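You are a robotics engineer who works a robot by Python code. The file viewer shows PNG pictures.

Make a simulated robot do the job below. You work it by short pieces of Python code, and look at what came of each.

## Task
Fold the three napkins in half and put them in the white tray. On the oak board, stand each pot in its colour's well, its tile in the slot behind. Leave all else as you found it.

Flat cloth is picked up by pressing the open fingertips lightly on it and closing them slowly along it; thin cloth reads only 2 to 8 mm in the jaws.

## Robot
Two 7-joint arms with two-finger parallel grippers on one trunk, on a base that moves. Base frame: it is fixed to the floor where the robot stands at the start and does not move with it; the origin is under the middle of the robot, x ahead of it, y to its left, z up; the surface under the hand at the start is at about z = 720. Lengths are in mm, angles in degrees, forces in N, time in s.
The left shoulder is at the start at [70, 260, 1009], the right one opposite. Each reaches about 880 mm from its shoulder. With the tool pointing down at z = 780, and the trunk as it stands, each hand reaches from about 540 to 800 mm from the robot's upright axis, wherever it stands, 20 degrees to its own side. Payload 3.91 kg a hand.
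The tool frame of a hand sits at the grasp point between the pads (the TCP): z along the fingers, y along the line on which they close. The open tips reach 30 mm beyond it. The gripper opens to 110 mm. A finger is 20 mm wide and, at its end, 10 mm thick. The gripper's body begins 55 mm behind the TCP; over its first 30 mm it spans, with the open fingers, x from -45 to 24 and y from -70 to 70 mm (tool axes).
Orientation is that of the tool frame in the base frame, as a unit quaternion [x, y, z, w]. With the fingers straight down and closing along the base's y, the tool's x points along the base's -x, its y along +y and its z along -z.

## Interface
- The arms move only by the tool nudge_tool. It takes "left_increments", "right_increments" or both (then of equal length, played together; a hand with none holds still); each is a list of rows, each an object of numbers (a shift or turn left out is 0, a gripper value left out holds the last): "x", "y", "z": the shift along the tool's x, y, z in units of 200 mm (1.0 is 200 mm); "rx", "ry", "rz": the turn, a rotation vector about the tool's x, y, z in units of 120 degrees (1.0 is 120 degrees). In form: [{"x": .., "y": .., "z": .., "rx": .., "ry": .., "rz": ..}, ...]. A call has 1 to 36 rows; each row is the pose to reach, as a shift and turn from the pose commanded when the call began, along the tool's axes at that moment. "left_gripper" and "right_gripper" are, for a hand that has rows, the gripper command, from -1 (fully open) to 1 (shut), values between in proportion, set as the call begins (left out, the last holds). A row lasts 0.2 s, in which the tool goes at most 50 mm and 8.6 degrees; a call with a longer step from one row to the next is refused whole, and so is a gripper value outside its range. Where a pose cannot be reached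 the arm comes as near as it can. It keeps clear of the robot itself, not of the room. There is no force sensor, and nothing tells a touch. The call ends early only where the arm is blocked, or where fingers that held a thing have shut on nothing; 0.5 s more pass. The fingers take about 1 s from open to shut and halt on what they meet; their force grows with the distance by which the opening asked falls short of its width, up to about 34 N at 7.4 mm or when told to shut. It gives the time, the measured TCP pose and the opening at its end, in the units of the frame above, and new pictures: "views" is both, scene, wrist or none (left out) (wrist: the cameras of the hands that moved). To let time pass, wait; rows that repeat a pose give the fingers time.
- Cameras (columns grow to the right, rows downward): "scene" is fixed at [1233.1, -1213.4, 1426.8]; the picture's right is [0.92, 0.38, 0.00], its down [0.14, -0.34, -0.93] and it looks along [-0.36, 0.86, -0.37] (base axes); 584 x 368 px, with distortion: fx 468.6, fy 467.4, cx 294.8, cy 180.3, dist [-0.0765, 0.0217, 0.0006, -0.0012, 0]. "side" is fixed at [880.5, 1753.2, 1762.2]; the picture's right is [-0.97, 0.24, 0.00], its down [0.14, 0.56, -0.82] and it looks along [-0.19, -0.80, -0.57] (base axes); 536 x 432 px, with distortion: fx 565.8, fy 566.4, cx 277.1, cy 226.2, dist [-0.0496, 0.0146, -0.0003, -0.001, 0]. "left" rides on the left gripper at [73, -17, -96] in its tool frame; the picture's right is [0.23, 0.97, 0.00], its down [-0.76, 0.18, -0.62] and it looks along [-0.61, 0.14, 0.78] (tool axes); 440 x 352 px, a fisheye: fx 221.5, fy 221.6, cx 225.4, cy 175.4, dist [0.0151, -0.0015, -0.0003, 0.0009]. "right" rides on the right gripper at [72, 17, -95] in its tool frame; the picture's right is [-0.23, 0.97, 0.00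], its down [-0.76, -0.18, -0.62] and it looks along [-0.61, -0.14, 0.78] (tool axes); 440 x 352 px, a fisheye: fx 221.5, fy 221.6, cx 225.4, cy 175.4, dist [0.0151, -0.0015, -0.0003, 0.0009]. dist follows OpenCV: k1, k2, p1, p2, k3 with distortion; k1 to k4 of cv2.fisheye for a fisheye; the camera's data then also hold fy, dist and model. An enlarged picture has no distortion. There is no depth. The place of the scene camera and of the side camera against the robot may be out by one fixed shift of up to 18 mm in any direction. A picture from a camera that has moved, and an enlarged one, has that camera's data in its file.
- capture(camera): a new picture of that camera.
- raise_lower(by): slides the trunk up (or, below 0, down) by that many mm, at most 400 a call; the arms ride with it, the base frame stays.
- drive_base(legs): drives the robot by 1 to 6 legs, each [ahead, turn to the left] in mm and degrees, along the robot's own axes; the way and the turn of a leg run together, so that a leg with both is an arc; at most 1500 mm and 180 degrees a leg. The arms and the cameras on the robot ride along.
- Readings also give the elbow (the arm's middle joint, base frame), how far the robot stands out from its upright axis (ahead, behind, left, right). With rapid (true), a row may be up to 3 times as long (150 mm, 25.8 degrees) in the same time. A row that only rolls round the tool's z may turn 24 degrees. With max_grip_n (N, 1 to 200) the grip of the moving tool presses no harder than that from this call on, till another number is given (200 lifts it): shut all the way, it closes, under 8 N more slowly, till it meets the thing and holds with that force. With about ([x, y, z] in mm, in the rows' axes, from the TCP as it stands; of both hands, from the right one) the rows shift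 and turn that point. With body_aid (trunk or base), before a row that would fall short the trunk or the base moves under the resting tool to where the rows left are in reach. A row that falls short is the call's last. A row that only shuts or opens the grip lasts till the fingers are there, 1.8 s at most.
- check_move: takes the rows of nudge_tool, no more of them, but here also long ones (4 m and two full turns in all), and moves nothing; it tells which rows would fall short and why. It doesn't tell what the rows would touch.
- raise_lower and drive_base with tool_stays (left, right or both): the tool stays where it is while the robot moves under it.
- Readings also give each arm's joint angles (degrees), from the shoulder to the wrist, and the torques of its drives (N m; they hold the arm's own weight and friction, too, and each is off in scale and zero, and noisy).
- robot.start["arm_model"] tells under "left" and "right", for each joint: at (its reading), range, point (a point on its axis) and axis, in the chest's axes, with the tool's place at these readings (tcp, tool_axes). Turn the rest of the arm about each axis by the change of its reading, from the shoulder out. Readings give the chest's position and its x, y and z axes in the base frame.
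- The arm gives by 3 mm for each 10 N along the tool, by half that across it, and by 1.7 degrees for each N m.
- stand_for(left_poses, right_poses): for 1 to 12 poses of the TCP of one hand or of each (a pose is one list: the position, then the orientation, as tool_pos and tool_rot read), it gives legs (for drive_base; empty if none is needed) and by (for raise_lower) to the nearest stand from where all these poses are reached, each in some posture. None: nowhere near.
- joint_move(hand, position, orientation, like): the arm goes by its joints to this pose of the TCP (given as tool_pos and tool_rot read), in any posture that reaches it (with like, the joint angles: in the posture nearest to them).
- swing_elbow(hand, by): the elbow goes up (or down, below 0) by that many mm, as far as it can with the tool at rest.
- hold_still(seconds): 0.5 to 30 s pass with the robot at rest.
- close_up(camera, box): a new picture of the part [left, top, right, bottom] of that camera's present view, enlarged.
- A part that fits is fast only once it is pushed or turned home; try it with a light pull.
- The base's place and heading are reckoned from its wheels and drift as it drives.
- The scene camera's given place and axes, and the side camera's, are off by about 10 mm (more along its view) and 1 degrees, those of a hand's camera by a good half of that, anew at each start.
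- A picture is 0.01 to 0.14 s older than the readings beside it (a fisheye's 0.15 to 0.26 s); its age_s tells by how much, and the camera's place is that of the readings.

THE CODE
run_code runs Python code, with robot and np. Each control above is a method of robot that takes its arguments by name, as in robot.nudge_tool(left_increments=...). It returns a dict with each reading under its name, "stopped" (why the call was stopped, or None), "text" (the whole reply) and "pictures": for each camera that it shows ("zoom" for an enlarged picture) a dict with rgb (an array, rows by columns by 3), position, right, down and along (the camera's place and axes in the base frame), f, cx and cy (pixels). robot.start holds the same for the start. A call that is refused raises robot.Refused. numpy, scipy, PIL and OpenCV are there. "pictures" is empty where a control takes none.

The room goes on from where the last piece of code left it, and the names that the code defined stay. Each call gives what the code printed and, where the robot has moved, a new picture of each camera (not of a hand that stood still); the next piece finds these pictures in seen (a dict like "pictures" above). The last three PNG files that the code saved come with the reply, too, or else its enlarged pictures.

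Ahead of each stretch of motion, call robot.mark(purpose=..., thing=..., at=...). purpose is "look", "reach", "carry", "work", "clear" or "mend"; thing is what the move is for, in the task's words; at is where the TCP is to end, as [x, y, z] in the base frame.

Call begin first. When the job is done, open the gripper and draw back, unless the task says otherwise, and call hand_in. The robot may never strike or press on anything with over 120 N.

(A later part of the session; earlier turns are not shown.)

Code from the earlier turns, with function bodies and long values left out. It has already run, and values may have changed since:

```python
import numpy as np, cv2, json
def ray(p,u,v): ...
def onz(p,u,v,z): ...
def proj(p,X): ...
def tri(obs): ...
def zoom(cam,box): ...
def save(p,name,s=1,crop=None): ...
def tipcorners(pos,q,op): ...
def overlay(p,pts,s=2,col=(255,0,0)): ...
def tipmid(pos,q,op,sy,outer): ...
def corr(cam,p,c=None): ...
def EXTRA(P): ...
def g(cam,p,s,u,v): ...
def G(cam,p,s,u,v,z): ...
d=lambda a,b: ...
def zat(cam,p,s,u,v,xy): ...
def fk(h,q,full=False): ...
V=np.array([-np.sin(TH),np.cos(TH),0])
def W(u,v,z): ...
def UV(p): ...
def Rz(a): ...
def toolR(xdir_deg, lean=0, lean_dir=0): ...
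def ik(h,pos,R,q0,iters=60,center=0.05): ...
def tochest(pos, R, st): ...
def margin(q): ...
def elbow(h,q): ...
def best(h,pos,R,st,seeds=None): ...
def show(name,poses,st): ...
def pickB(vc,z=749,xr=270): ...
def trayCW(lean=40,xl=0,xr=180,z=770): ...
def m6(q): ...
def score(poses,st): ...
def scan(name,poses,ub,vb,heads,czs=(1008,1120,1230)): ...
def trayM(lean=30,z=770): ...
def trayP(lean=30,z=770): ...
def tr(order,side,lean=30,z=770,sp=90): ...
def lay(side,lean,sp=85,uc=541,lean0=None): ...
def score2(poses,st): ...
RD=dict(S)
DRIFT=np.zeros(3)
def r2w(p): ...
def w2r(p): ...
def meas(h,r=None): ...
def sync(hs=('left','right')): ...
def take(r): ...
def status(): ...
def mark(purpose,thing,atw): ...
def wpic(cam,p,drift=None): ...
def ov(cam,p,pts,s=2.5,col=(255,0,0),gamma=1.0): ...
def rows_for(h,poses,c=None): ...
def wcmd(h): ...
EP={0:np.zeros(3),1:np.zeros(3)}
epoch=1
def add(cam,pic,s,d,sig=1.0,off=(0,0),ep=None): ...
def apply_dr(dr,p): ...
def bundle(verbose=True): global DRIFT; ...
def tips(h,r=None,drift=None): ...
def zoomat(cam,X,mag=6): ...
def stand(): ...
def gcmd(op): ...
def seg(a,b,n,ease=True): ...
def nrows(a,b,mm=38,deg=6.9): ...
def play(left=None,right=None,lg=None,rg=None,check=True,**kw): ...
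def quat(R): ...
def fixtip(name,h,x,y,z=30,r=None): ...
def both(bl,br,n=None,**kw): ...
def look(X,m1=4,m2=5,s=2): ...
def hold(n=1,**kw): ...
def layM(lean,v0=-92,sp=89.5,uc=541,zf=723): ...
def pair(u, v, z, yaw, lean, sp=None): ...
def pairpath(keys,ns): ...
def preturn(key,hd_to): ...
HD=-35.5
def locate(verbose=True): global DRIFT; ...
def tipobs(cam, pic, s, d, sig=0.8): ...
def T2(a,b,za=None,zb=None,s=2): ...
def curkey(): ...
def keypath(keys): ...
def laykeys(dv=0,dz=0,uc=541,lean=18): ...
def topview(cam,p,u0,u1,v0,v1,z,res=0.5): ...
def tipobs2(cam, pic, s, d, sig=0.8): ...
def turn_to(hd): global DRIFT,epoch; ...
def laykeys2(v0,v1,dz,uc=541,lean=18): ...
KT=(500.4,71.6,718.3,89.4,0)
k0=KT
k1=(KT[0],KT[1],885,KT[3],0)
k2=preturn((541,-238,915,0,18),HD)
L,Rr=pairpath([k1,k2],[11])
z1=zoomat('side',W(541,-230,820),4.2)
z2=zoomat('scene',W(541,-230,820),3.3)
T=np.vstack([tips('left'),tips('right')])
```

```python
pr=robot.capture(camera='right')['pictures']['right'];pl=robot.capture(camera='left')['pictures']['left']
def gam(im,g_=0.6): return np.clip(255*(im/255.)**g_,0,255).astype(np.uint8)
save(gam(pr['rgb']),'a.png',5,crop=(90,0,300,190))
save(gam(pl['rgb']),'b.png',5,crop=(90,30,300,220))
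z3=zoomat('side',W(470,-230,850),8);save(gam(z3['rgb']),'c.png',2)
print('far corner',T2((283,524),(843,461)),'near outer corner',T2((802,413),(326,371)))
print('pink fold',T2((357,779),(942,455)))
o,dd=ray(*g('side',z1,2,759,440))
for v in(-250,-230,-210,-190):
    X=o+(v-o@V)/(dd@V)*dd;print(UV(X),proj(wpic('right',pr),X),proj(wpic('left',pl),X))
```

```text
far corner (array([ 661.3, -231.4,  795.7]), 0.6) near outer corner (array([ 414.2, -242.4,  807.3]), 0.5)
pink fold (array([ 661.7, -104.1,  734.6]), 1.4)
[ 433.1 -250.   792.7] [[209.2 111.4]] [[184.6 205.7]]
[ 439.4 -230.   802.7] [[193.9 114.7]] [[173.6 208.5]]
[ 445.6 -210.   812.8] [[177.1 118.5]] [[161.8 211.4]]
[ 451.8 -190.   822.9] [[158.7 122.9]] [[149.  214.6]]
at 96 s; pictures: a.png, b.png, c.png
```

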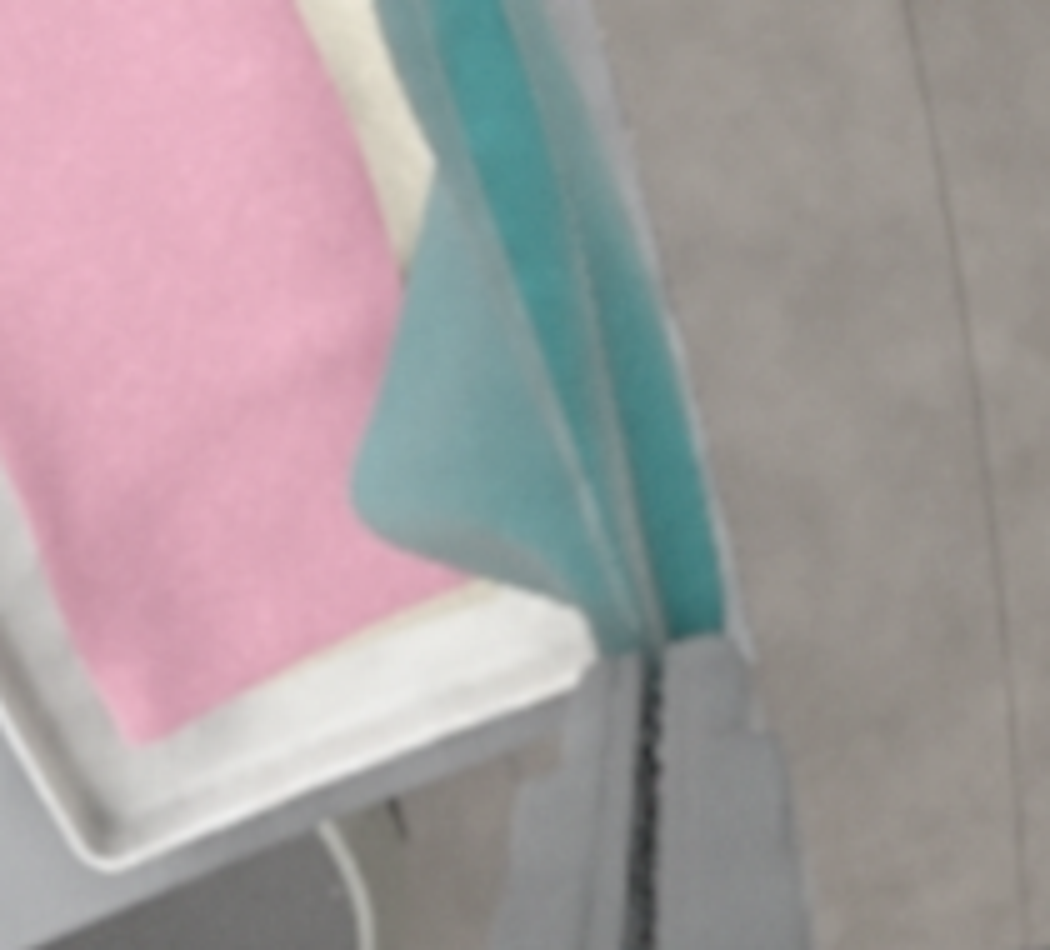

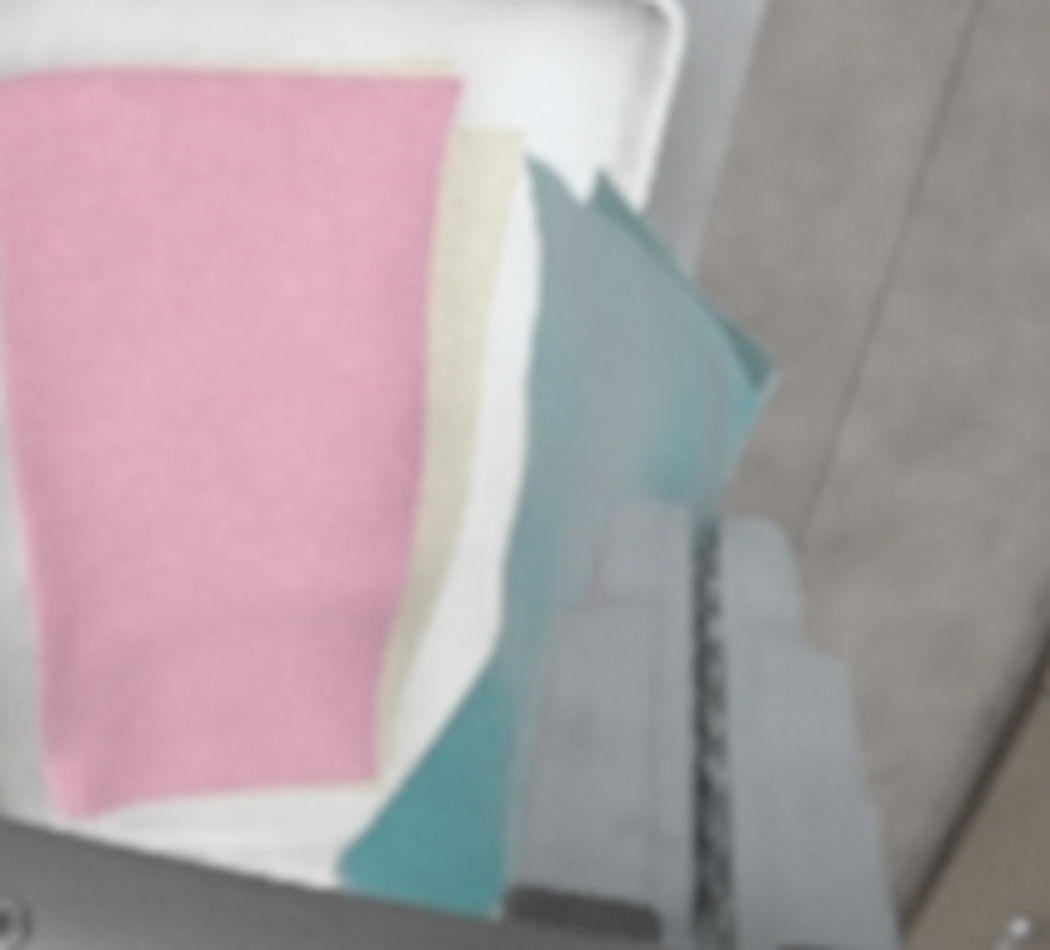

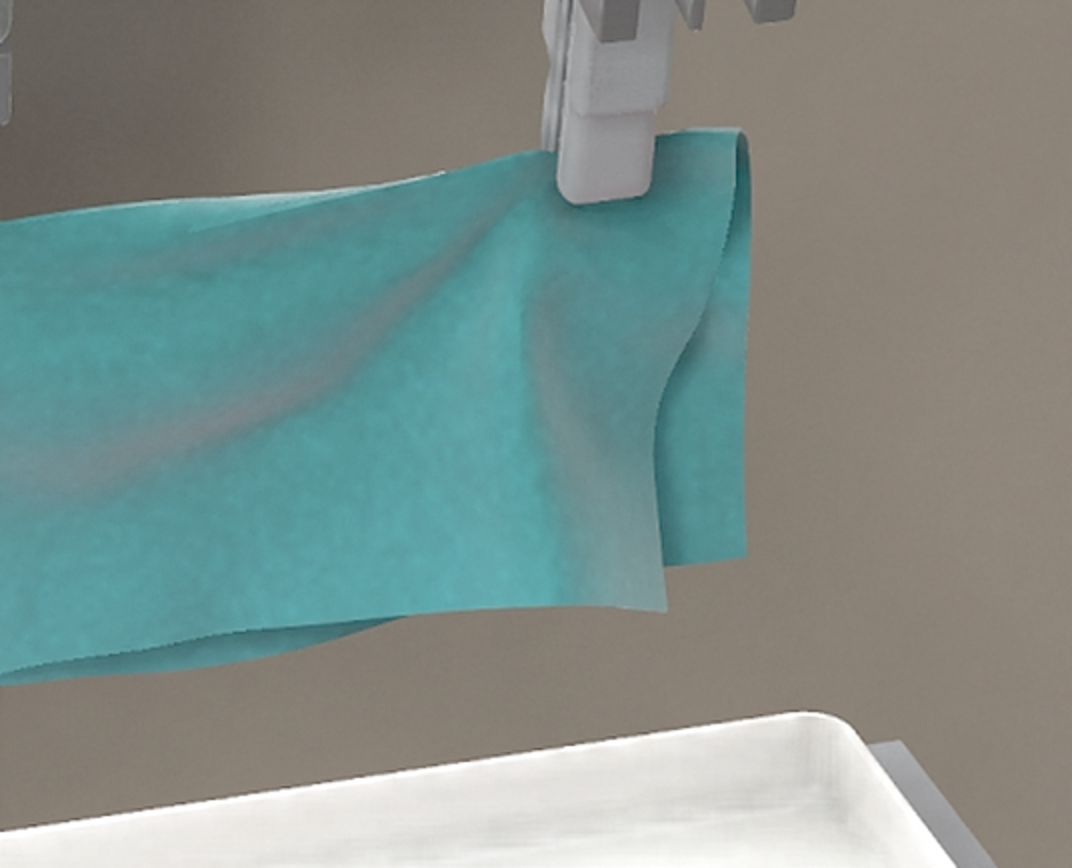

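```python
k0=curkey()
pts=[(-254,868),(-251,852),(-239,842),(-223,834),(-206,824),(-189,812),(-173,799),(-157,785),(-142,771),(-129,759),(-120,751),(-115,747)]
ks=[(540,v,z,0,18) for v,z in pts]
L,Rr=pairpath([k0,ks[0]],[3]);L2,R2=keypath(ks[1:])
mark('carry','teal napkin',W(540,-106,775))
play(L+L2,Rr+R2);status()
z1,z2=look(W(541,-180,750),4.5,3.5)
```

```text
t 99.5 stopped None base [43.3, 183.4, -30.6] chest [46.3, 183.8, 1130.0]
  left uv [ 629.3 -105.2  775.8] err [-0.4  0.5  0.3] 0.24 open 2.0 q [96.2, 12.0, -127.4, 79.6, -37.8, 7.2, 17.5]
  right uv [ 450.6 -105.9  775.7] err [ 0.3 -0.1  0.2] 0.16 open 2.0 q [98.5, -15.3, -125.3, 89.9, -69.3, 1.7, -21.6]
at 100 s; pictures: scene, right, left, side, a.png, b.png
```

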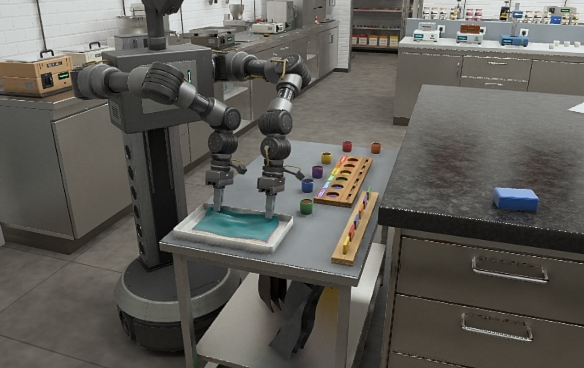

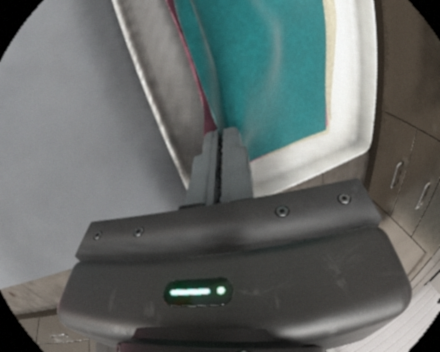

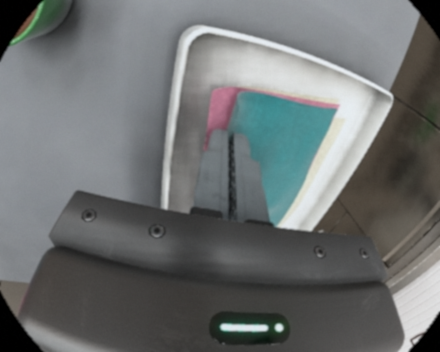

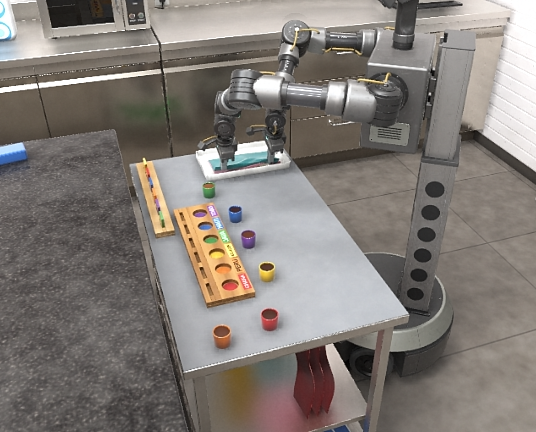

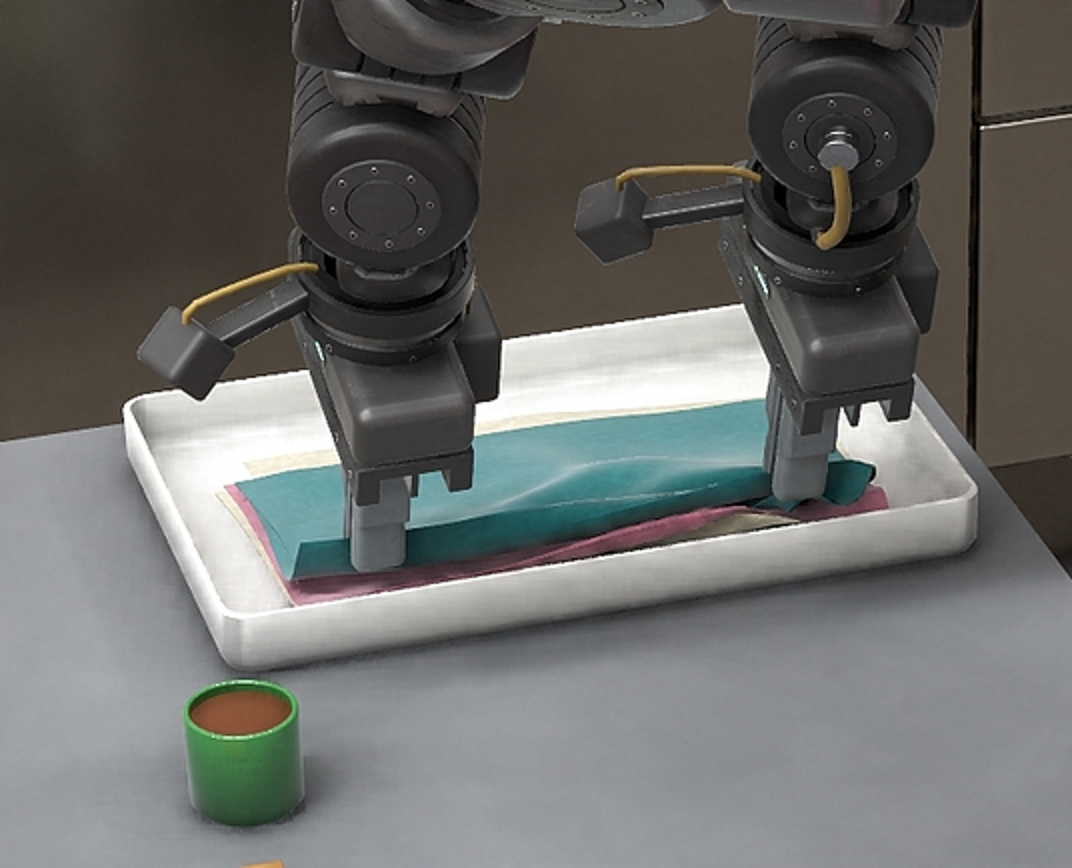

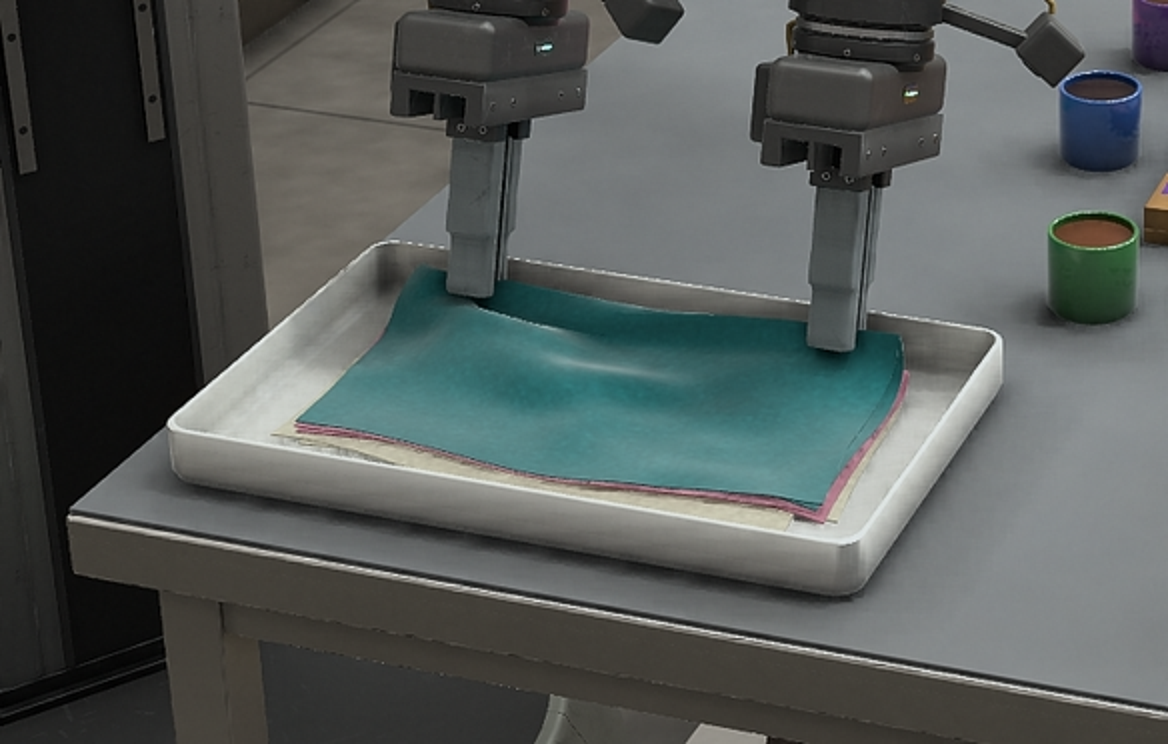

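```python
z3=zoomat('side',W(470,-130,745),9);save(gam(z3['rgb'],0.7),'a.png',2)
z4=zoomat('scene',W(460,-170,740),7);save(gam(z4['rgb'],0.7),'b.png',2)
pr=robot.capture(camera='right')['pictures']['right'];save(gam(pr['rgb'],0.7),'c.png',5,crop=(140,0,380,190))
```

```text
at 100 s; pictures: a.png, b.png, c.png
```

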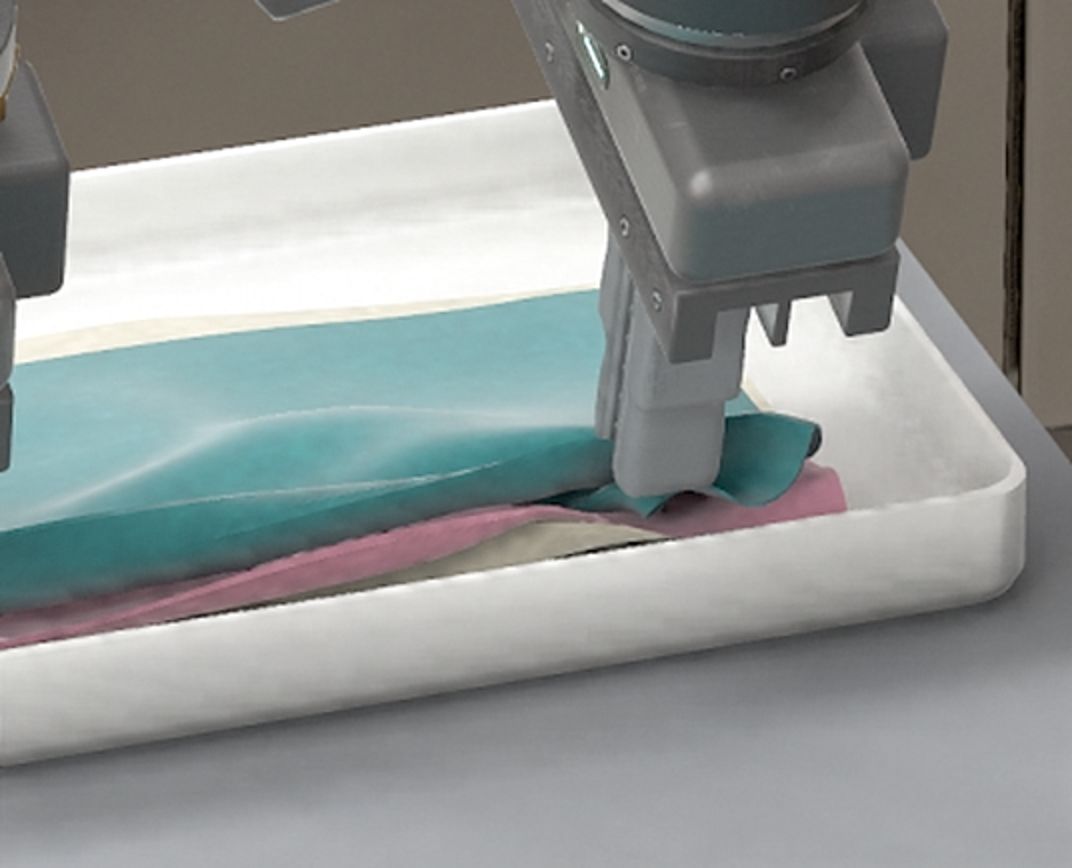

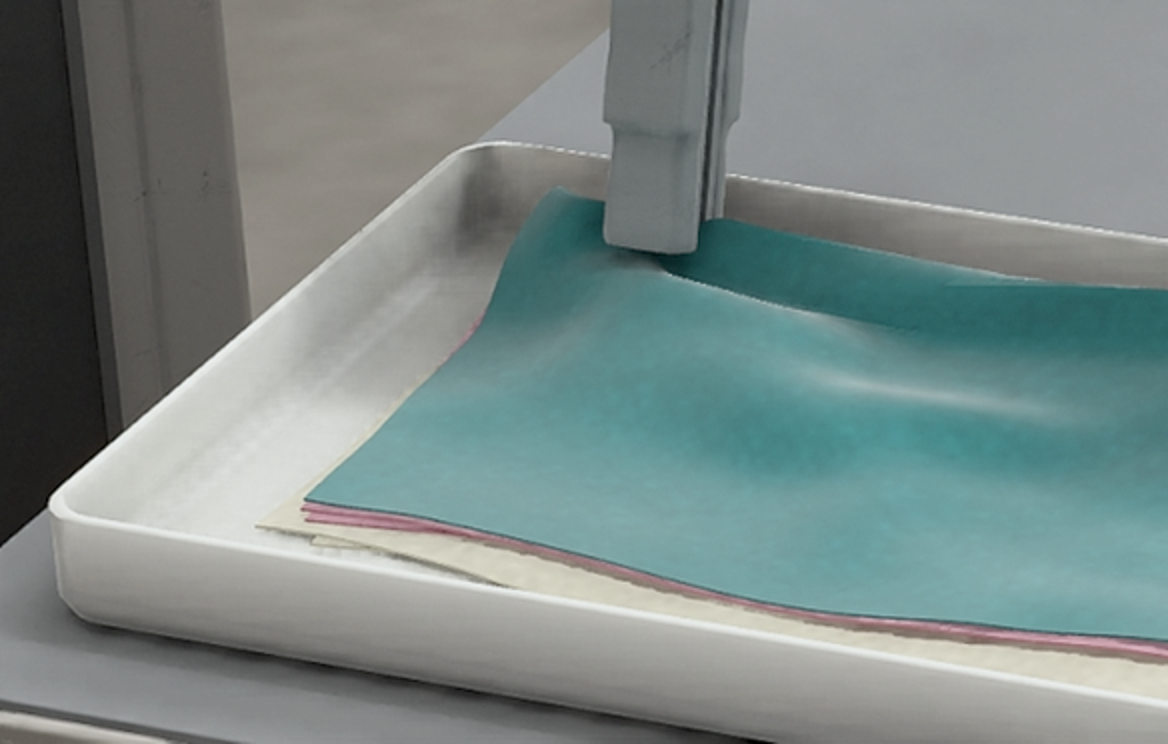

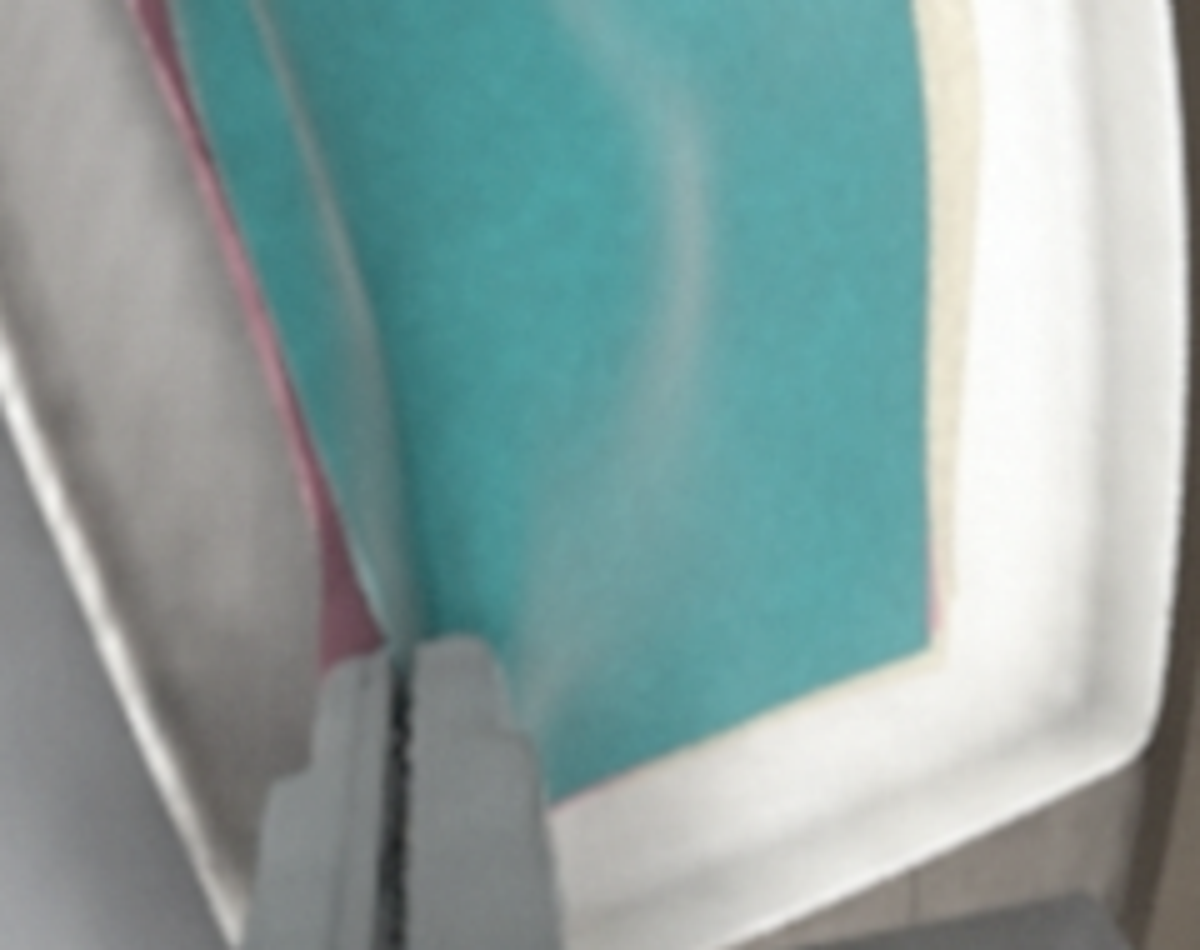

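```python
k0=curkey();k1=(541,-128,880,0,8)
mark('mend','teal napkin',W(541,-124,910))
L,Rr=pairpath([k0,k1],[10]);play(L,Rr);status()
```

```text
t 102.0 stopped None base [43.3, 183.4, -30.6] chest [46.2, 183.7, 1130.2]
  left uv [ 629.7 -123.7  910.4] err [-1.1  0.   0.7] 0.15 open 2.0 q [110.6, 3.8, -126.9, 72.7, -52.6, 27.4, 19.4]
  right uv [ 451.2 -123.7  909.3] err [-0.1  0.1 -0.4] 0.24 open 2.0 q [112.6, -3.0, -114.0, 98.1, -69.5, 15.4, -26.9]
at 102 s; pictures: scene, right, left, side
```

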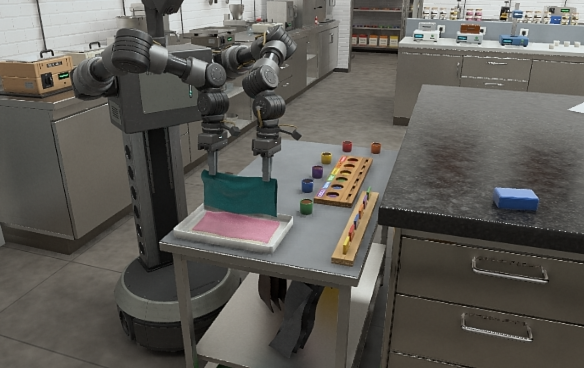

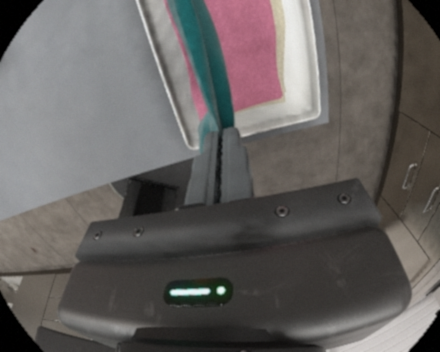

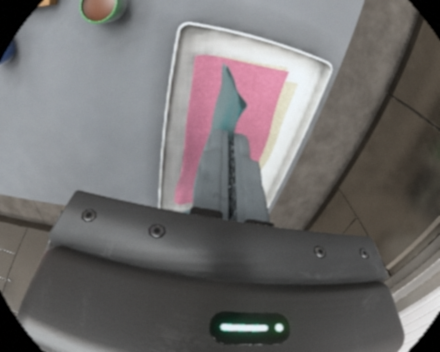

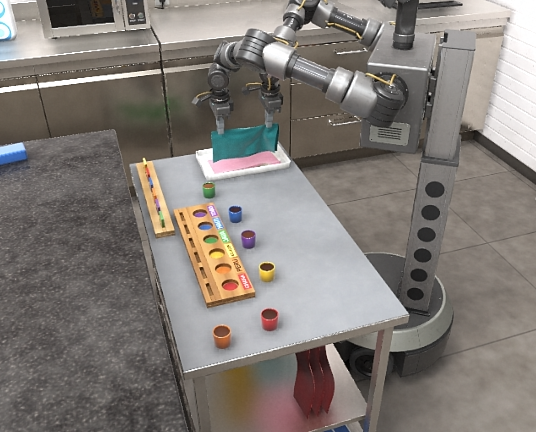

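```python
z1=zoomat('side',W(541,-150,800),4.5);z2=zoomat('scene',W(541,-150,800),3.5)
save(gam(z1['rgb'],0.8),'a.png',2);save(gam(z2['rgb'],0.7),'b.png',2)
pr=robot.capture(camera='right')['pictures']['right'];pl=robot.capture(camera='left')['pictures']['left']
save(np.hstack([gam(pr['rgb'],0.7)[0:220,120:330],gam(pl['rgb'],0.7)[0:220,120:330]]),'c.png',3.5)
```

```text
at 102 s; pictures: a.png, b.png, c.png
```

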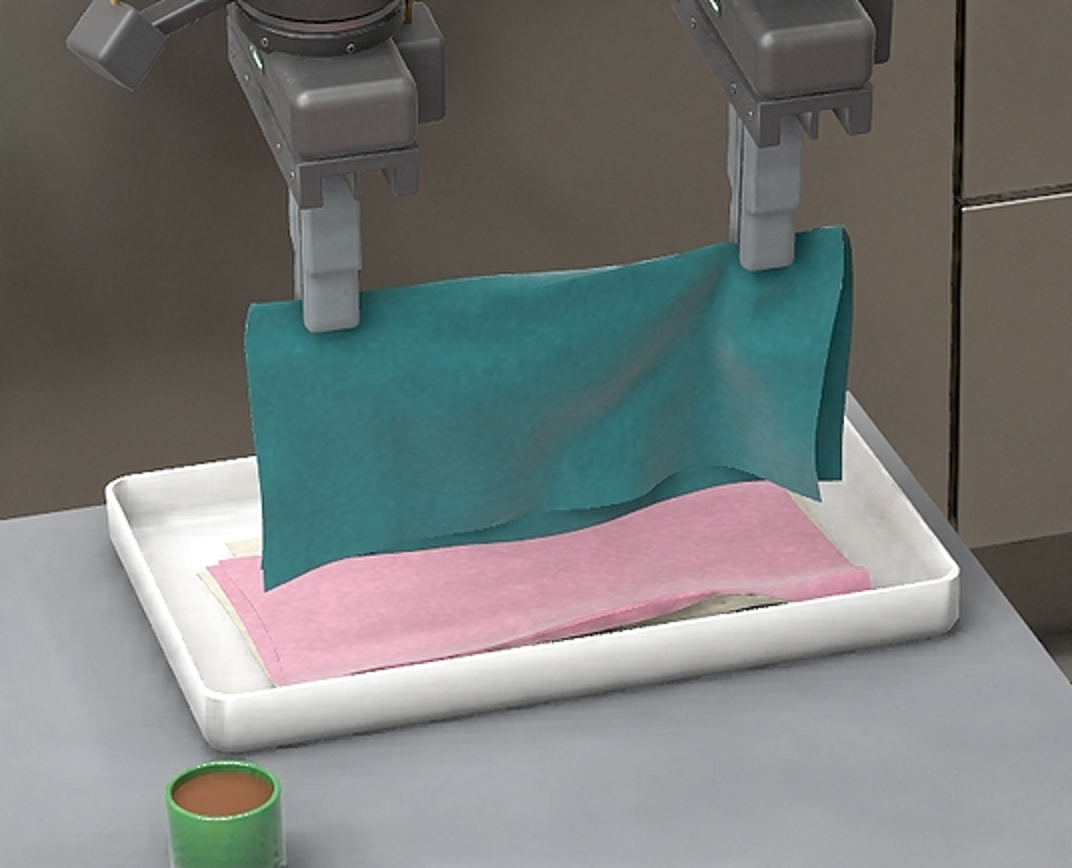

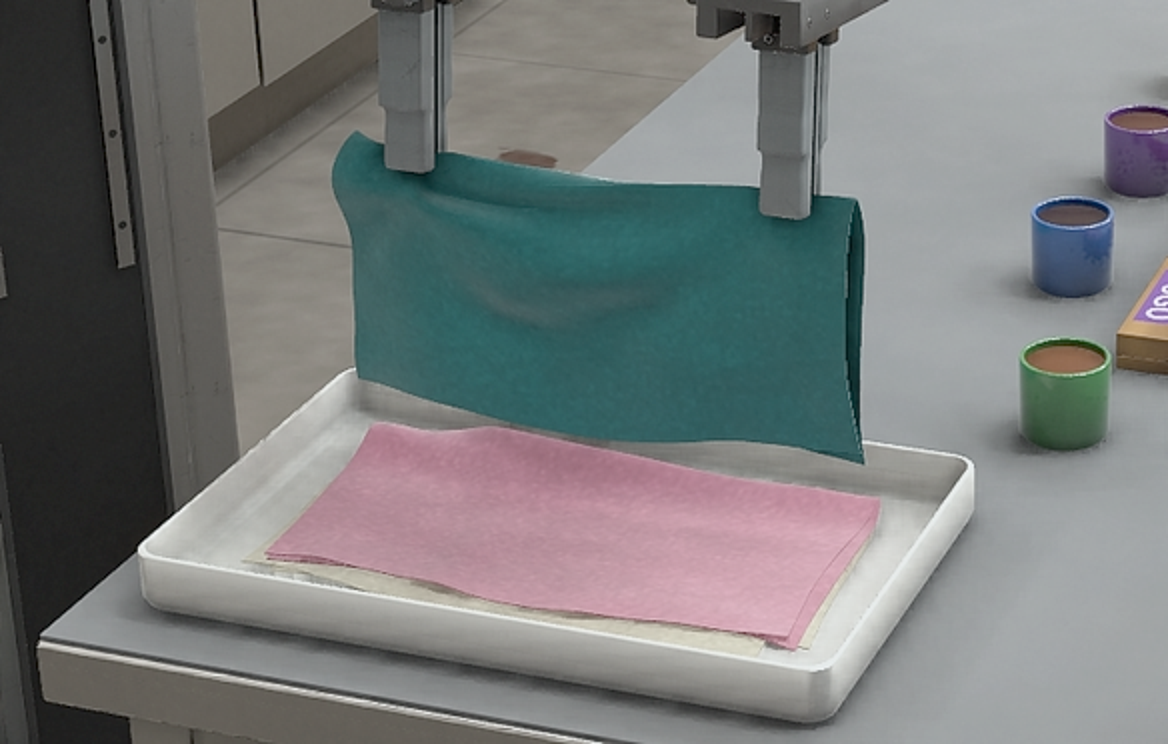

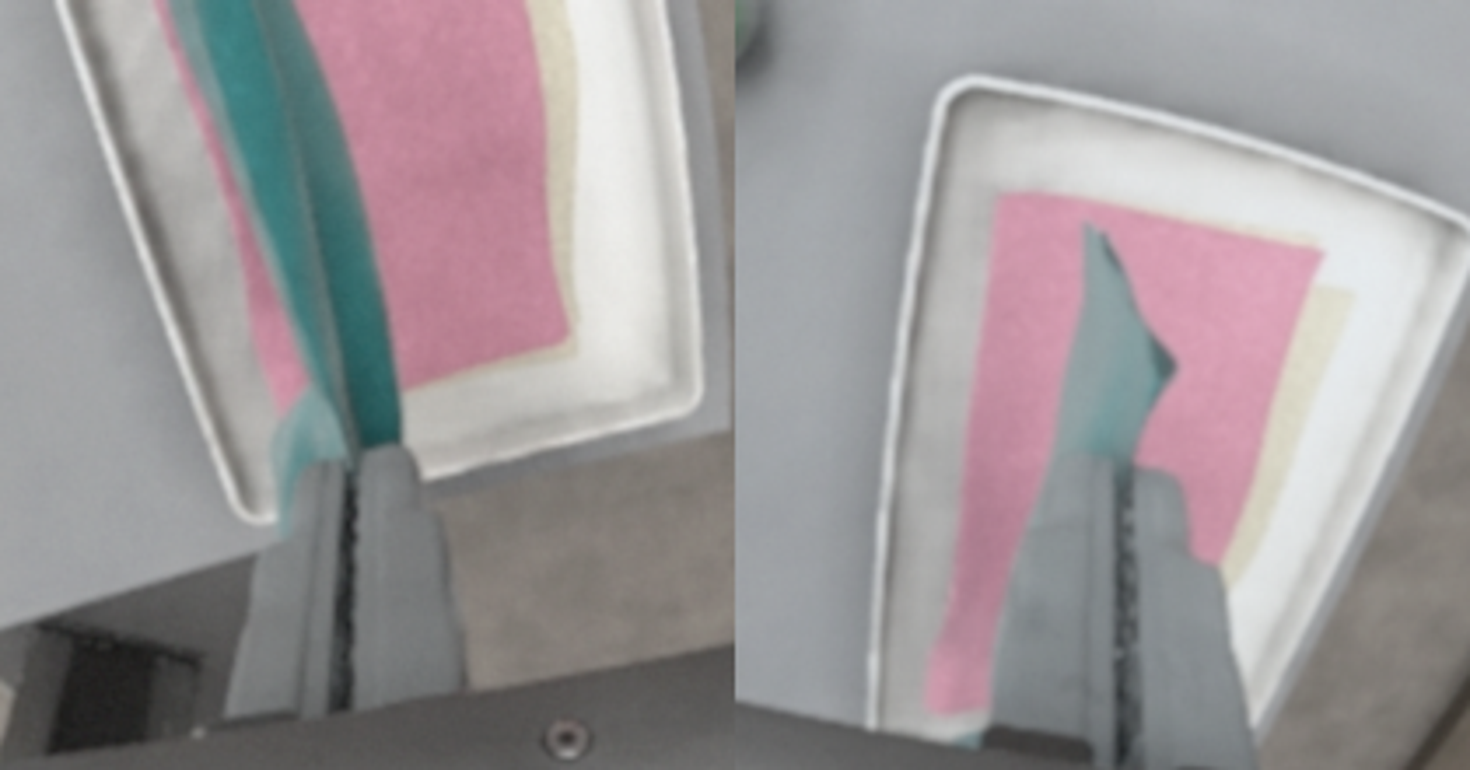

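```python
st=stand()
def kposes(keys):
    out=[]
    for k in keys:
        l,r=pair(*k);out+=[('left',)+l,('right',)+r]
    return out
for le in (0,-6):
  keys=[(541,-128,880,0,8),(541,-108,860,0,0),(541,-228,742,0,le),(541,-244,770,0,le)]
  for cz in (1090,1130):
    print(le,cz,' '.join(f'{hd}:{score2(kposes(keys),(st[0],st[1],hd,cz))[0]:.0f}' for hd in range(-52,-39,2)))
for hd in (-44,-46,-48):
    ks=[preturn(k,hd) for k in ((541,-128,880,0,8),(541,-108,860,0,2),(541,-170,800,0,0),(541,-228,742,0,0),(541,-244,770,0,0))]
    L2,R2=keypath(ks)
    print(hd,robot.check_move(left_increments=rows_for('left',L2),right_increments=rows_for('right',R2))['text'])
```

```text
0 1090 -52:0 -50:3 -48:5 -46:-1 -44:-1 -42:-1 -40:-1
0 1130 -52:-1 -50:2 -48:4 -46:-1 -44:-1 -42:-1 -40:-1
-6 1090 -52:-1 -50:-1 -48:-1 -46:-1 -44:-1 -42:-1 -40:-1
-6 1130 -52:-1 -50:-1 -48:-1 -46:-1 -44:-1 -42:-1 -40:-1
-44 left hand would fall short: row 4, 5 (row 4: joint 3 at its end (1 is at the shoulder); short by 6.0 mm and 0.0 degrees; another posture of the arm reaches the last pose; with body_aid the robot looks for a place from which the rows are in reach)
-46 left hand would fall short: row 5 (row 5: joint 3 at its end (1 is at the shoulder); short by 11.0 mm and 0.0 degrees; another posture of the arm reaches the last pose; with body_aid the robot looks for a place from which the rows are in reach)
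-48 every row is in reach
at 102 s; pictures: scene, side
```

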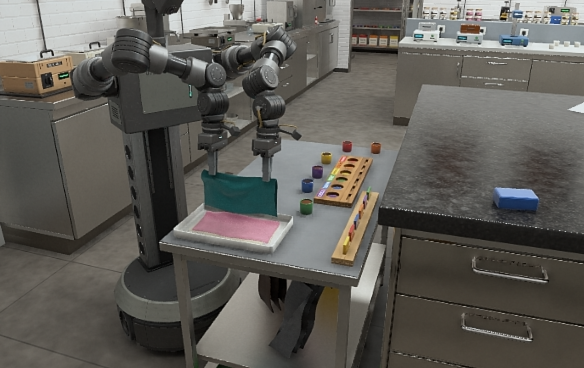

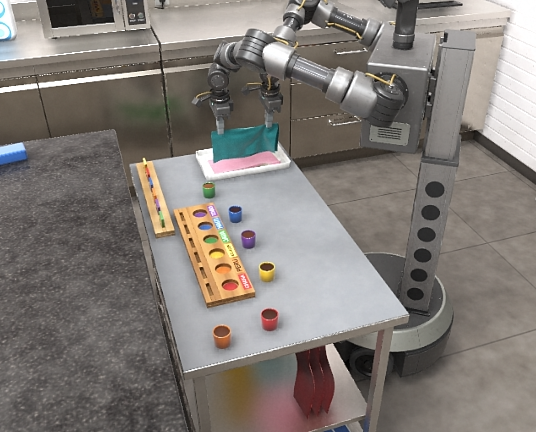

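```python
def turn_to(hd,**kw):
    global epoch,DRIFT
    a=hd-stand()[2];c0=r2w(RD['chest position']);h0=RD['robot x, y, heading'][2]
    r=take(robot.drive_base(legs=[[0,float(a)]],**kw));sync()
    th=DRIFT[2]-0.0212*(RD['robot x, y, heading'][2]-h0)
    d_=c0-Rz(th)@np.array(RD['chest position'])
    epoch+=1;EP[epoch]=np.array([d_[0],d_[1],th]);DRIFT=EP[epoch].copy()
    return r
mark('mend','teal napkin',W(538,-230,772))
r=turn_to(-48,tool_stays='both');status();print(np.round(stand(),1),np.round(curkey(),1))
pts=[(-110,866,3),(-112,853,2),(-122,843,1),(-136,832,0),(-151,819,0),(-166,805,0),(-181,790,0),(-196,775,0),(-209,761,0),(-220,750,0),(-227,744,0),(-231,741,0)]
ks=[(538,v,z,0,le) for v,z,le in pts]
k0=curkey();L,Rr=pairpath([k0,ks[0]],[3]);L2,R2=keypath(ks[1:])
L3,R3=keypath([(538,-243,757,0,0),(538,-245,790,0,0)])
print(robot.check_move(left_increments=rows_for('left',L+L2+L3),right_increments=rows_for('right',Rr+R2+R3))['text'])
```

```text
t 105.1 stopped None base [45.4, 182.0, -43.1] chest [46.5, 183.8, 1129.2]
  left uv [ 630.5 -122.4  909.5] err [0. 0. 0.] 0.0 open 2.0 q [114.3, 23.3, -128.0, 90.6, -54.1, 18.7, 25.9]
  right uv [ 451.4 -123.3  909.5] err [0. 0. 0.] 0.0 open 2.0 q [112.7, -18.2, -113.7, 82.3, -68.7, 20.2, -38.5]
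[  67.7  180.6  -47.9 1129.2] [ 540.9 -127.1  879.8    0.3    8.1]
every row is in reach
at 105 s; pictures: scene, side
```

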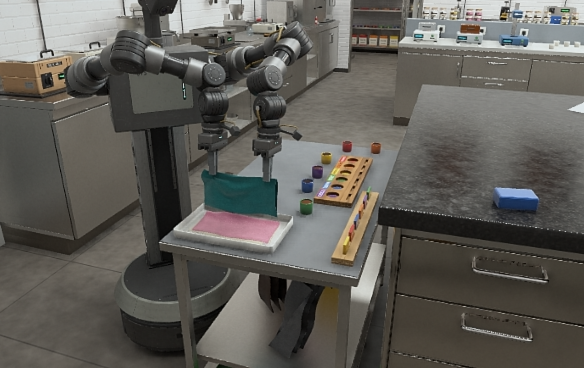

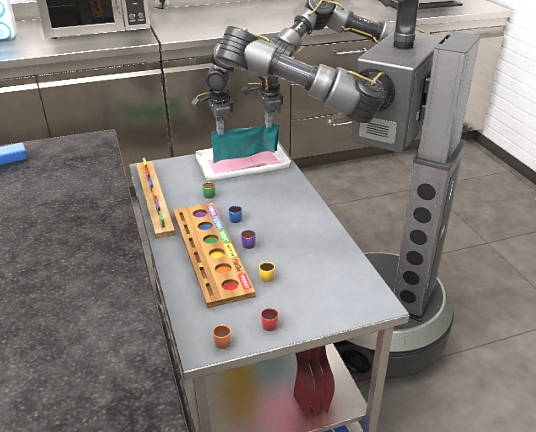

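```python
mark('carry','teal napkin',W(538,-231,771))
play(L+L2,Rr+R2);status()
z1,z2=look(W(541,-180,750),4.5,3.5)
```

```text
t 108.3 stopped None base [45.4, 182.0, -43.1] chest [46.2, 183.1, 1129.1]
  left uv [ 627.1 -231.3  771.5] err [-0.6 -0.3  0.5] 0.14 open 2.0 q [88.8, -5.9, -135.8, 32.5, -60.2, 36.3, 6.8]
  right uv [ 448.5 -231.8  771. ] err [ 0.2 -0.8  0. ] 0.42 open 2.0 q [94.4, -9.1, -123.7, 67.4, -59.0, 16.4, -58.0]
at 108 s; pictures: scene, right, left, side, a.png, b.png
```

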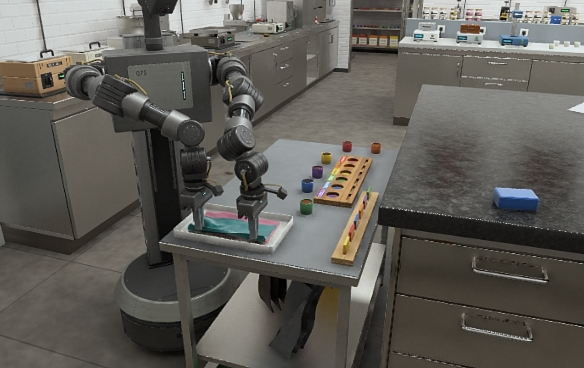

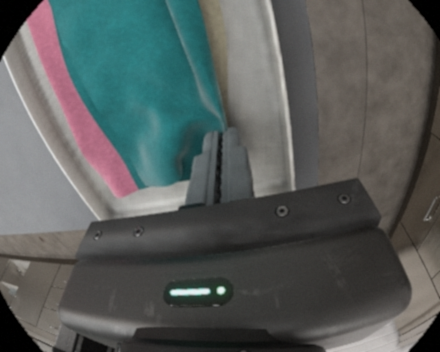

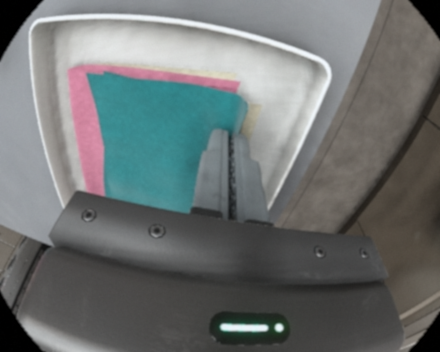

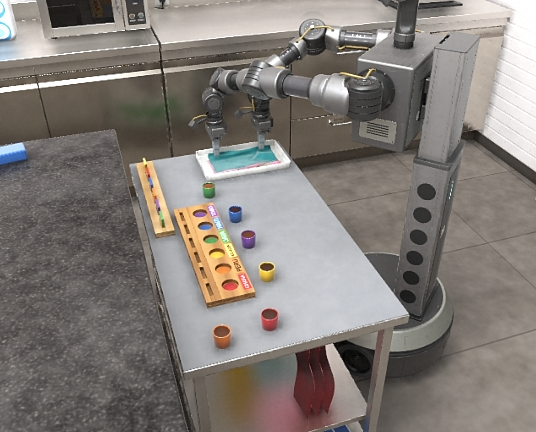

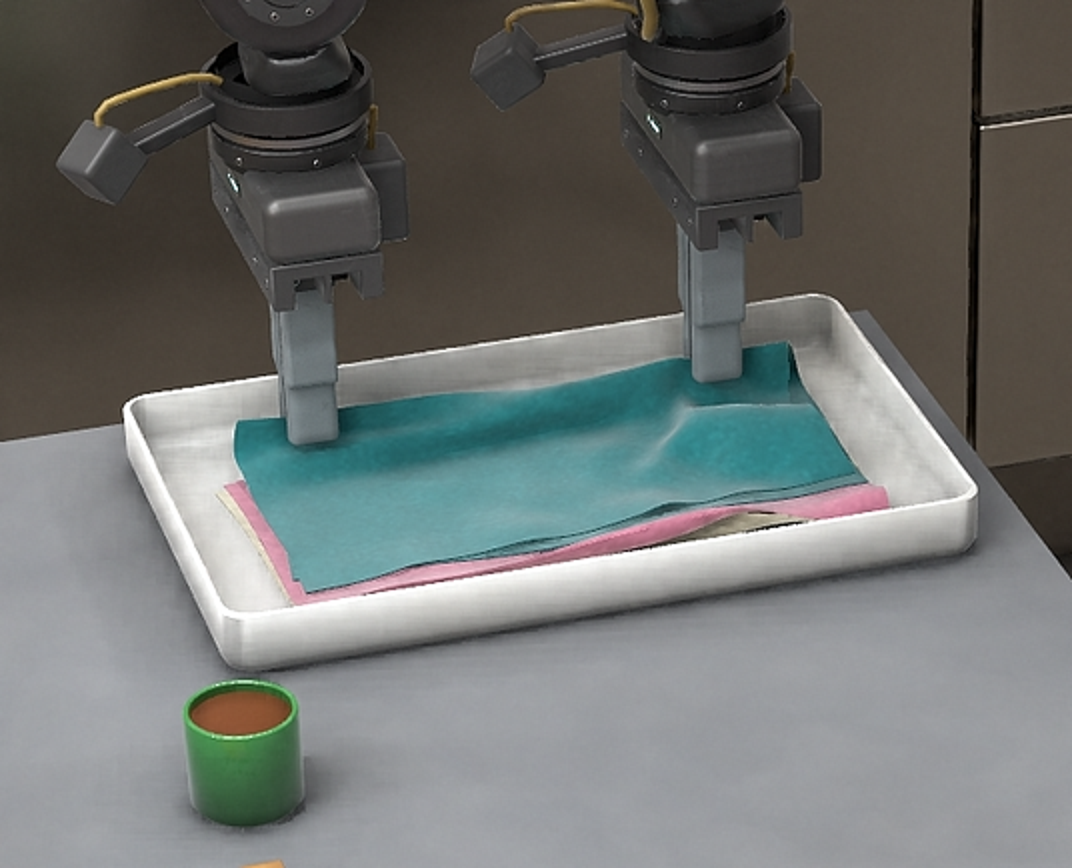

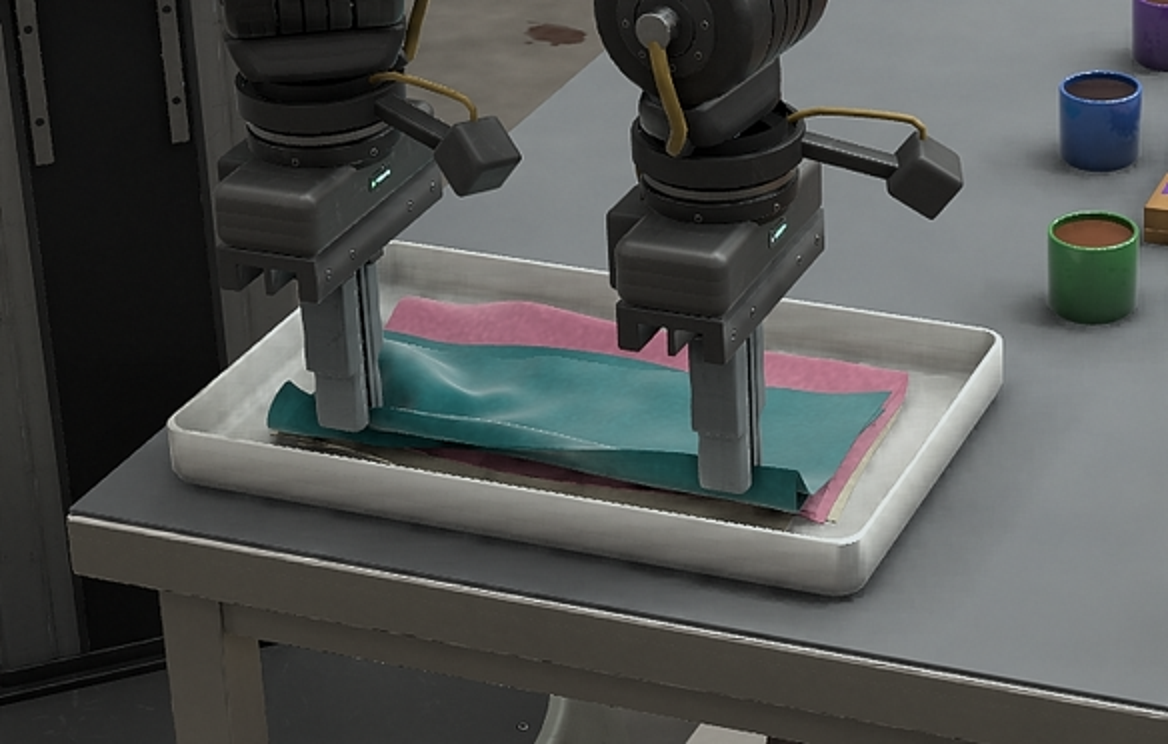

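```python
mark('clear','teal napkin',W(538,-245,820))
hold(1,lg=20,rg=20)
L3,R3=keypath([(538,-238,746,0,0),(538,-244,754,0,0),(538,-245,772,0,0),(538,-243,795,0,0)])
play(L3,R3);status()
z1,z2=look(W(541,-180,750),4.5,3.5)
```

```text
t 110.4 stopped None base [45.4, 182.0, -43.1] chest [46.5, 183.7, 1129.0]
  left uv [ 627.9 -242.3  825.2] err [0.1 0.7 0.2] 0.14 open 20.0 q [93.7, -7.8, -138.2, 31.3, -63.1, 42.4, 5.9]
  right uv [ 448.7 -242.9  824.9] err [ 0.3  0.1 -0.1] 0.27 open 19.8 q [100.2, -7.5, -121.6, 69.3, -62.1, 20.8, -58.7]
at 110 s; pictures: scene, right, left, side, a.png, b.png
```

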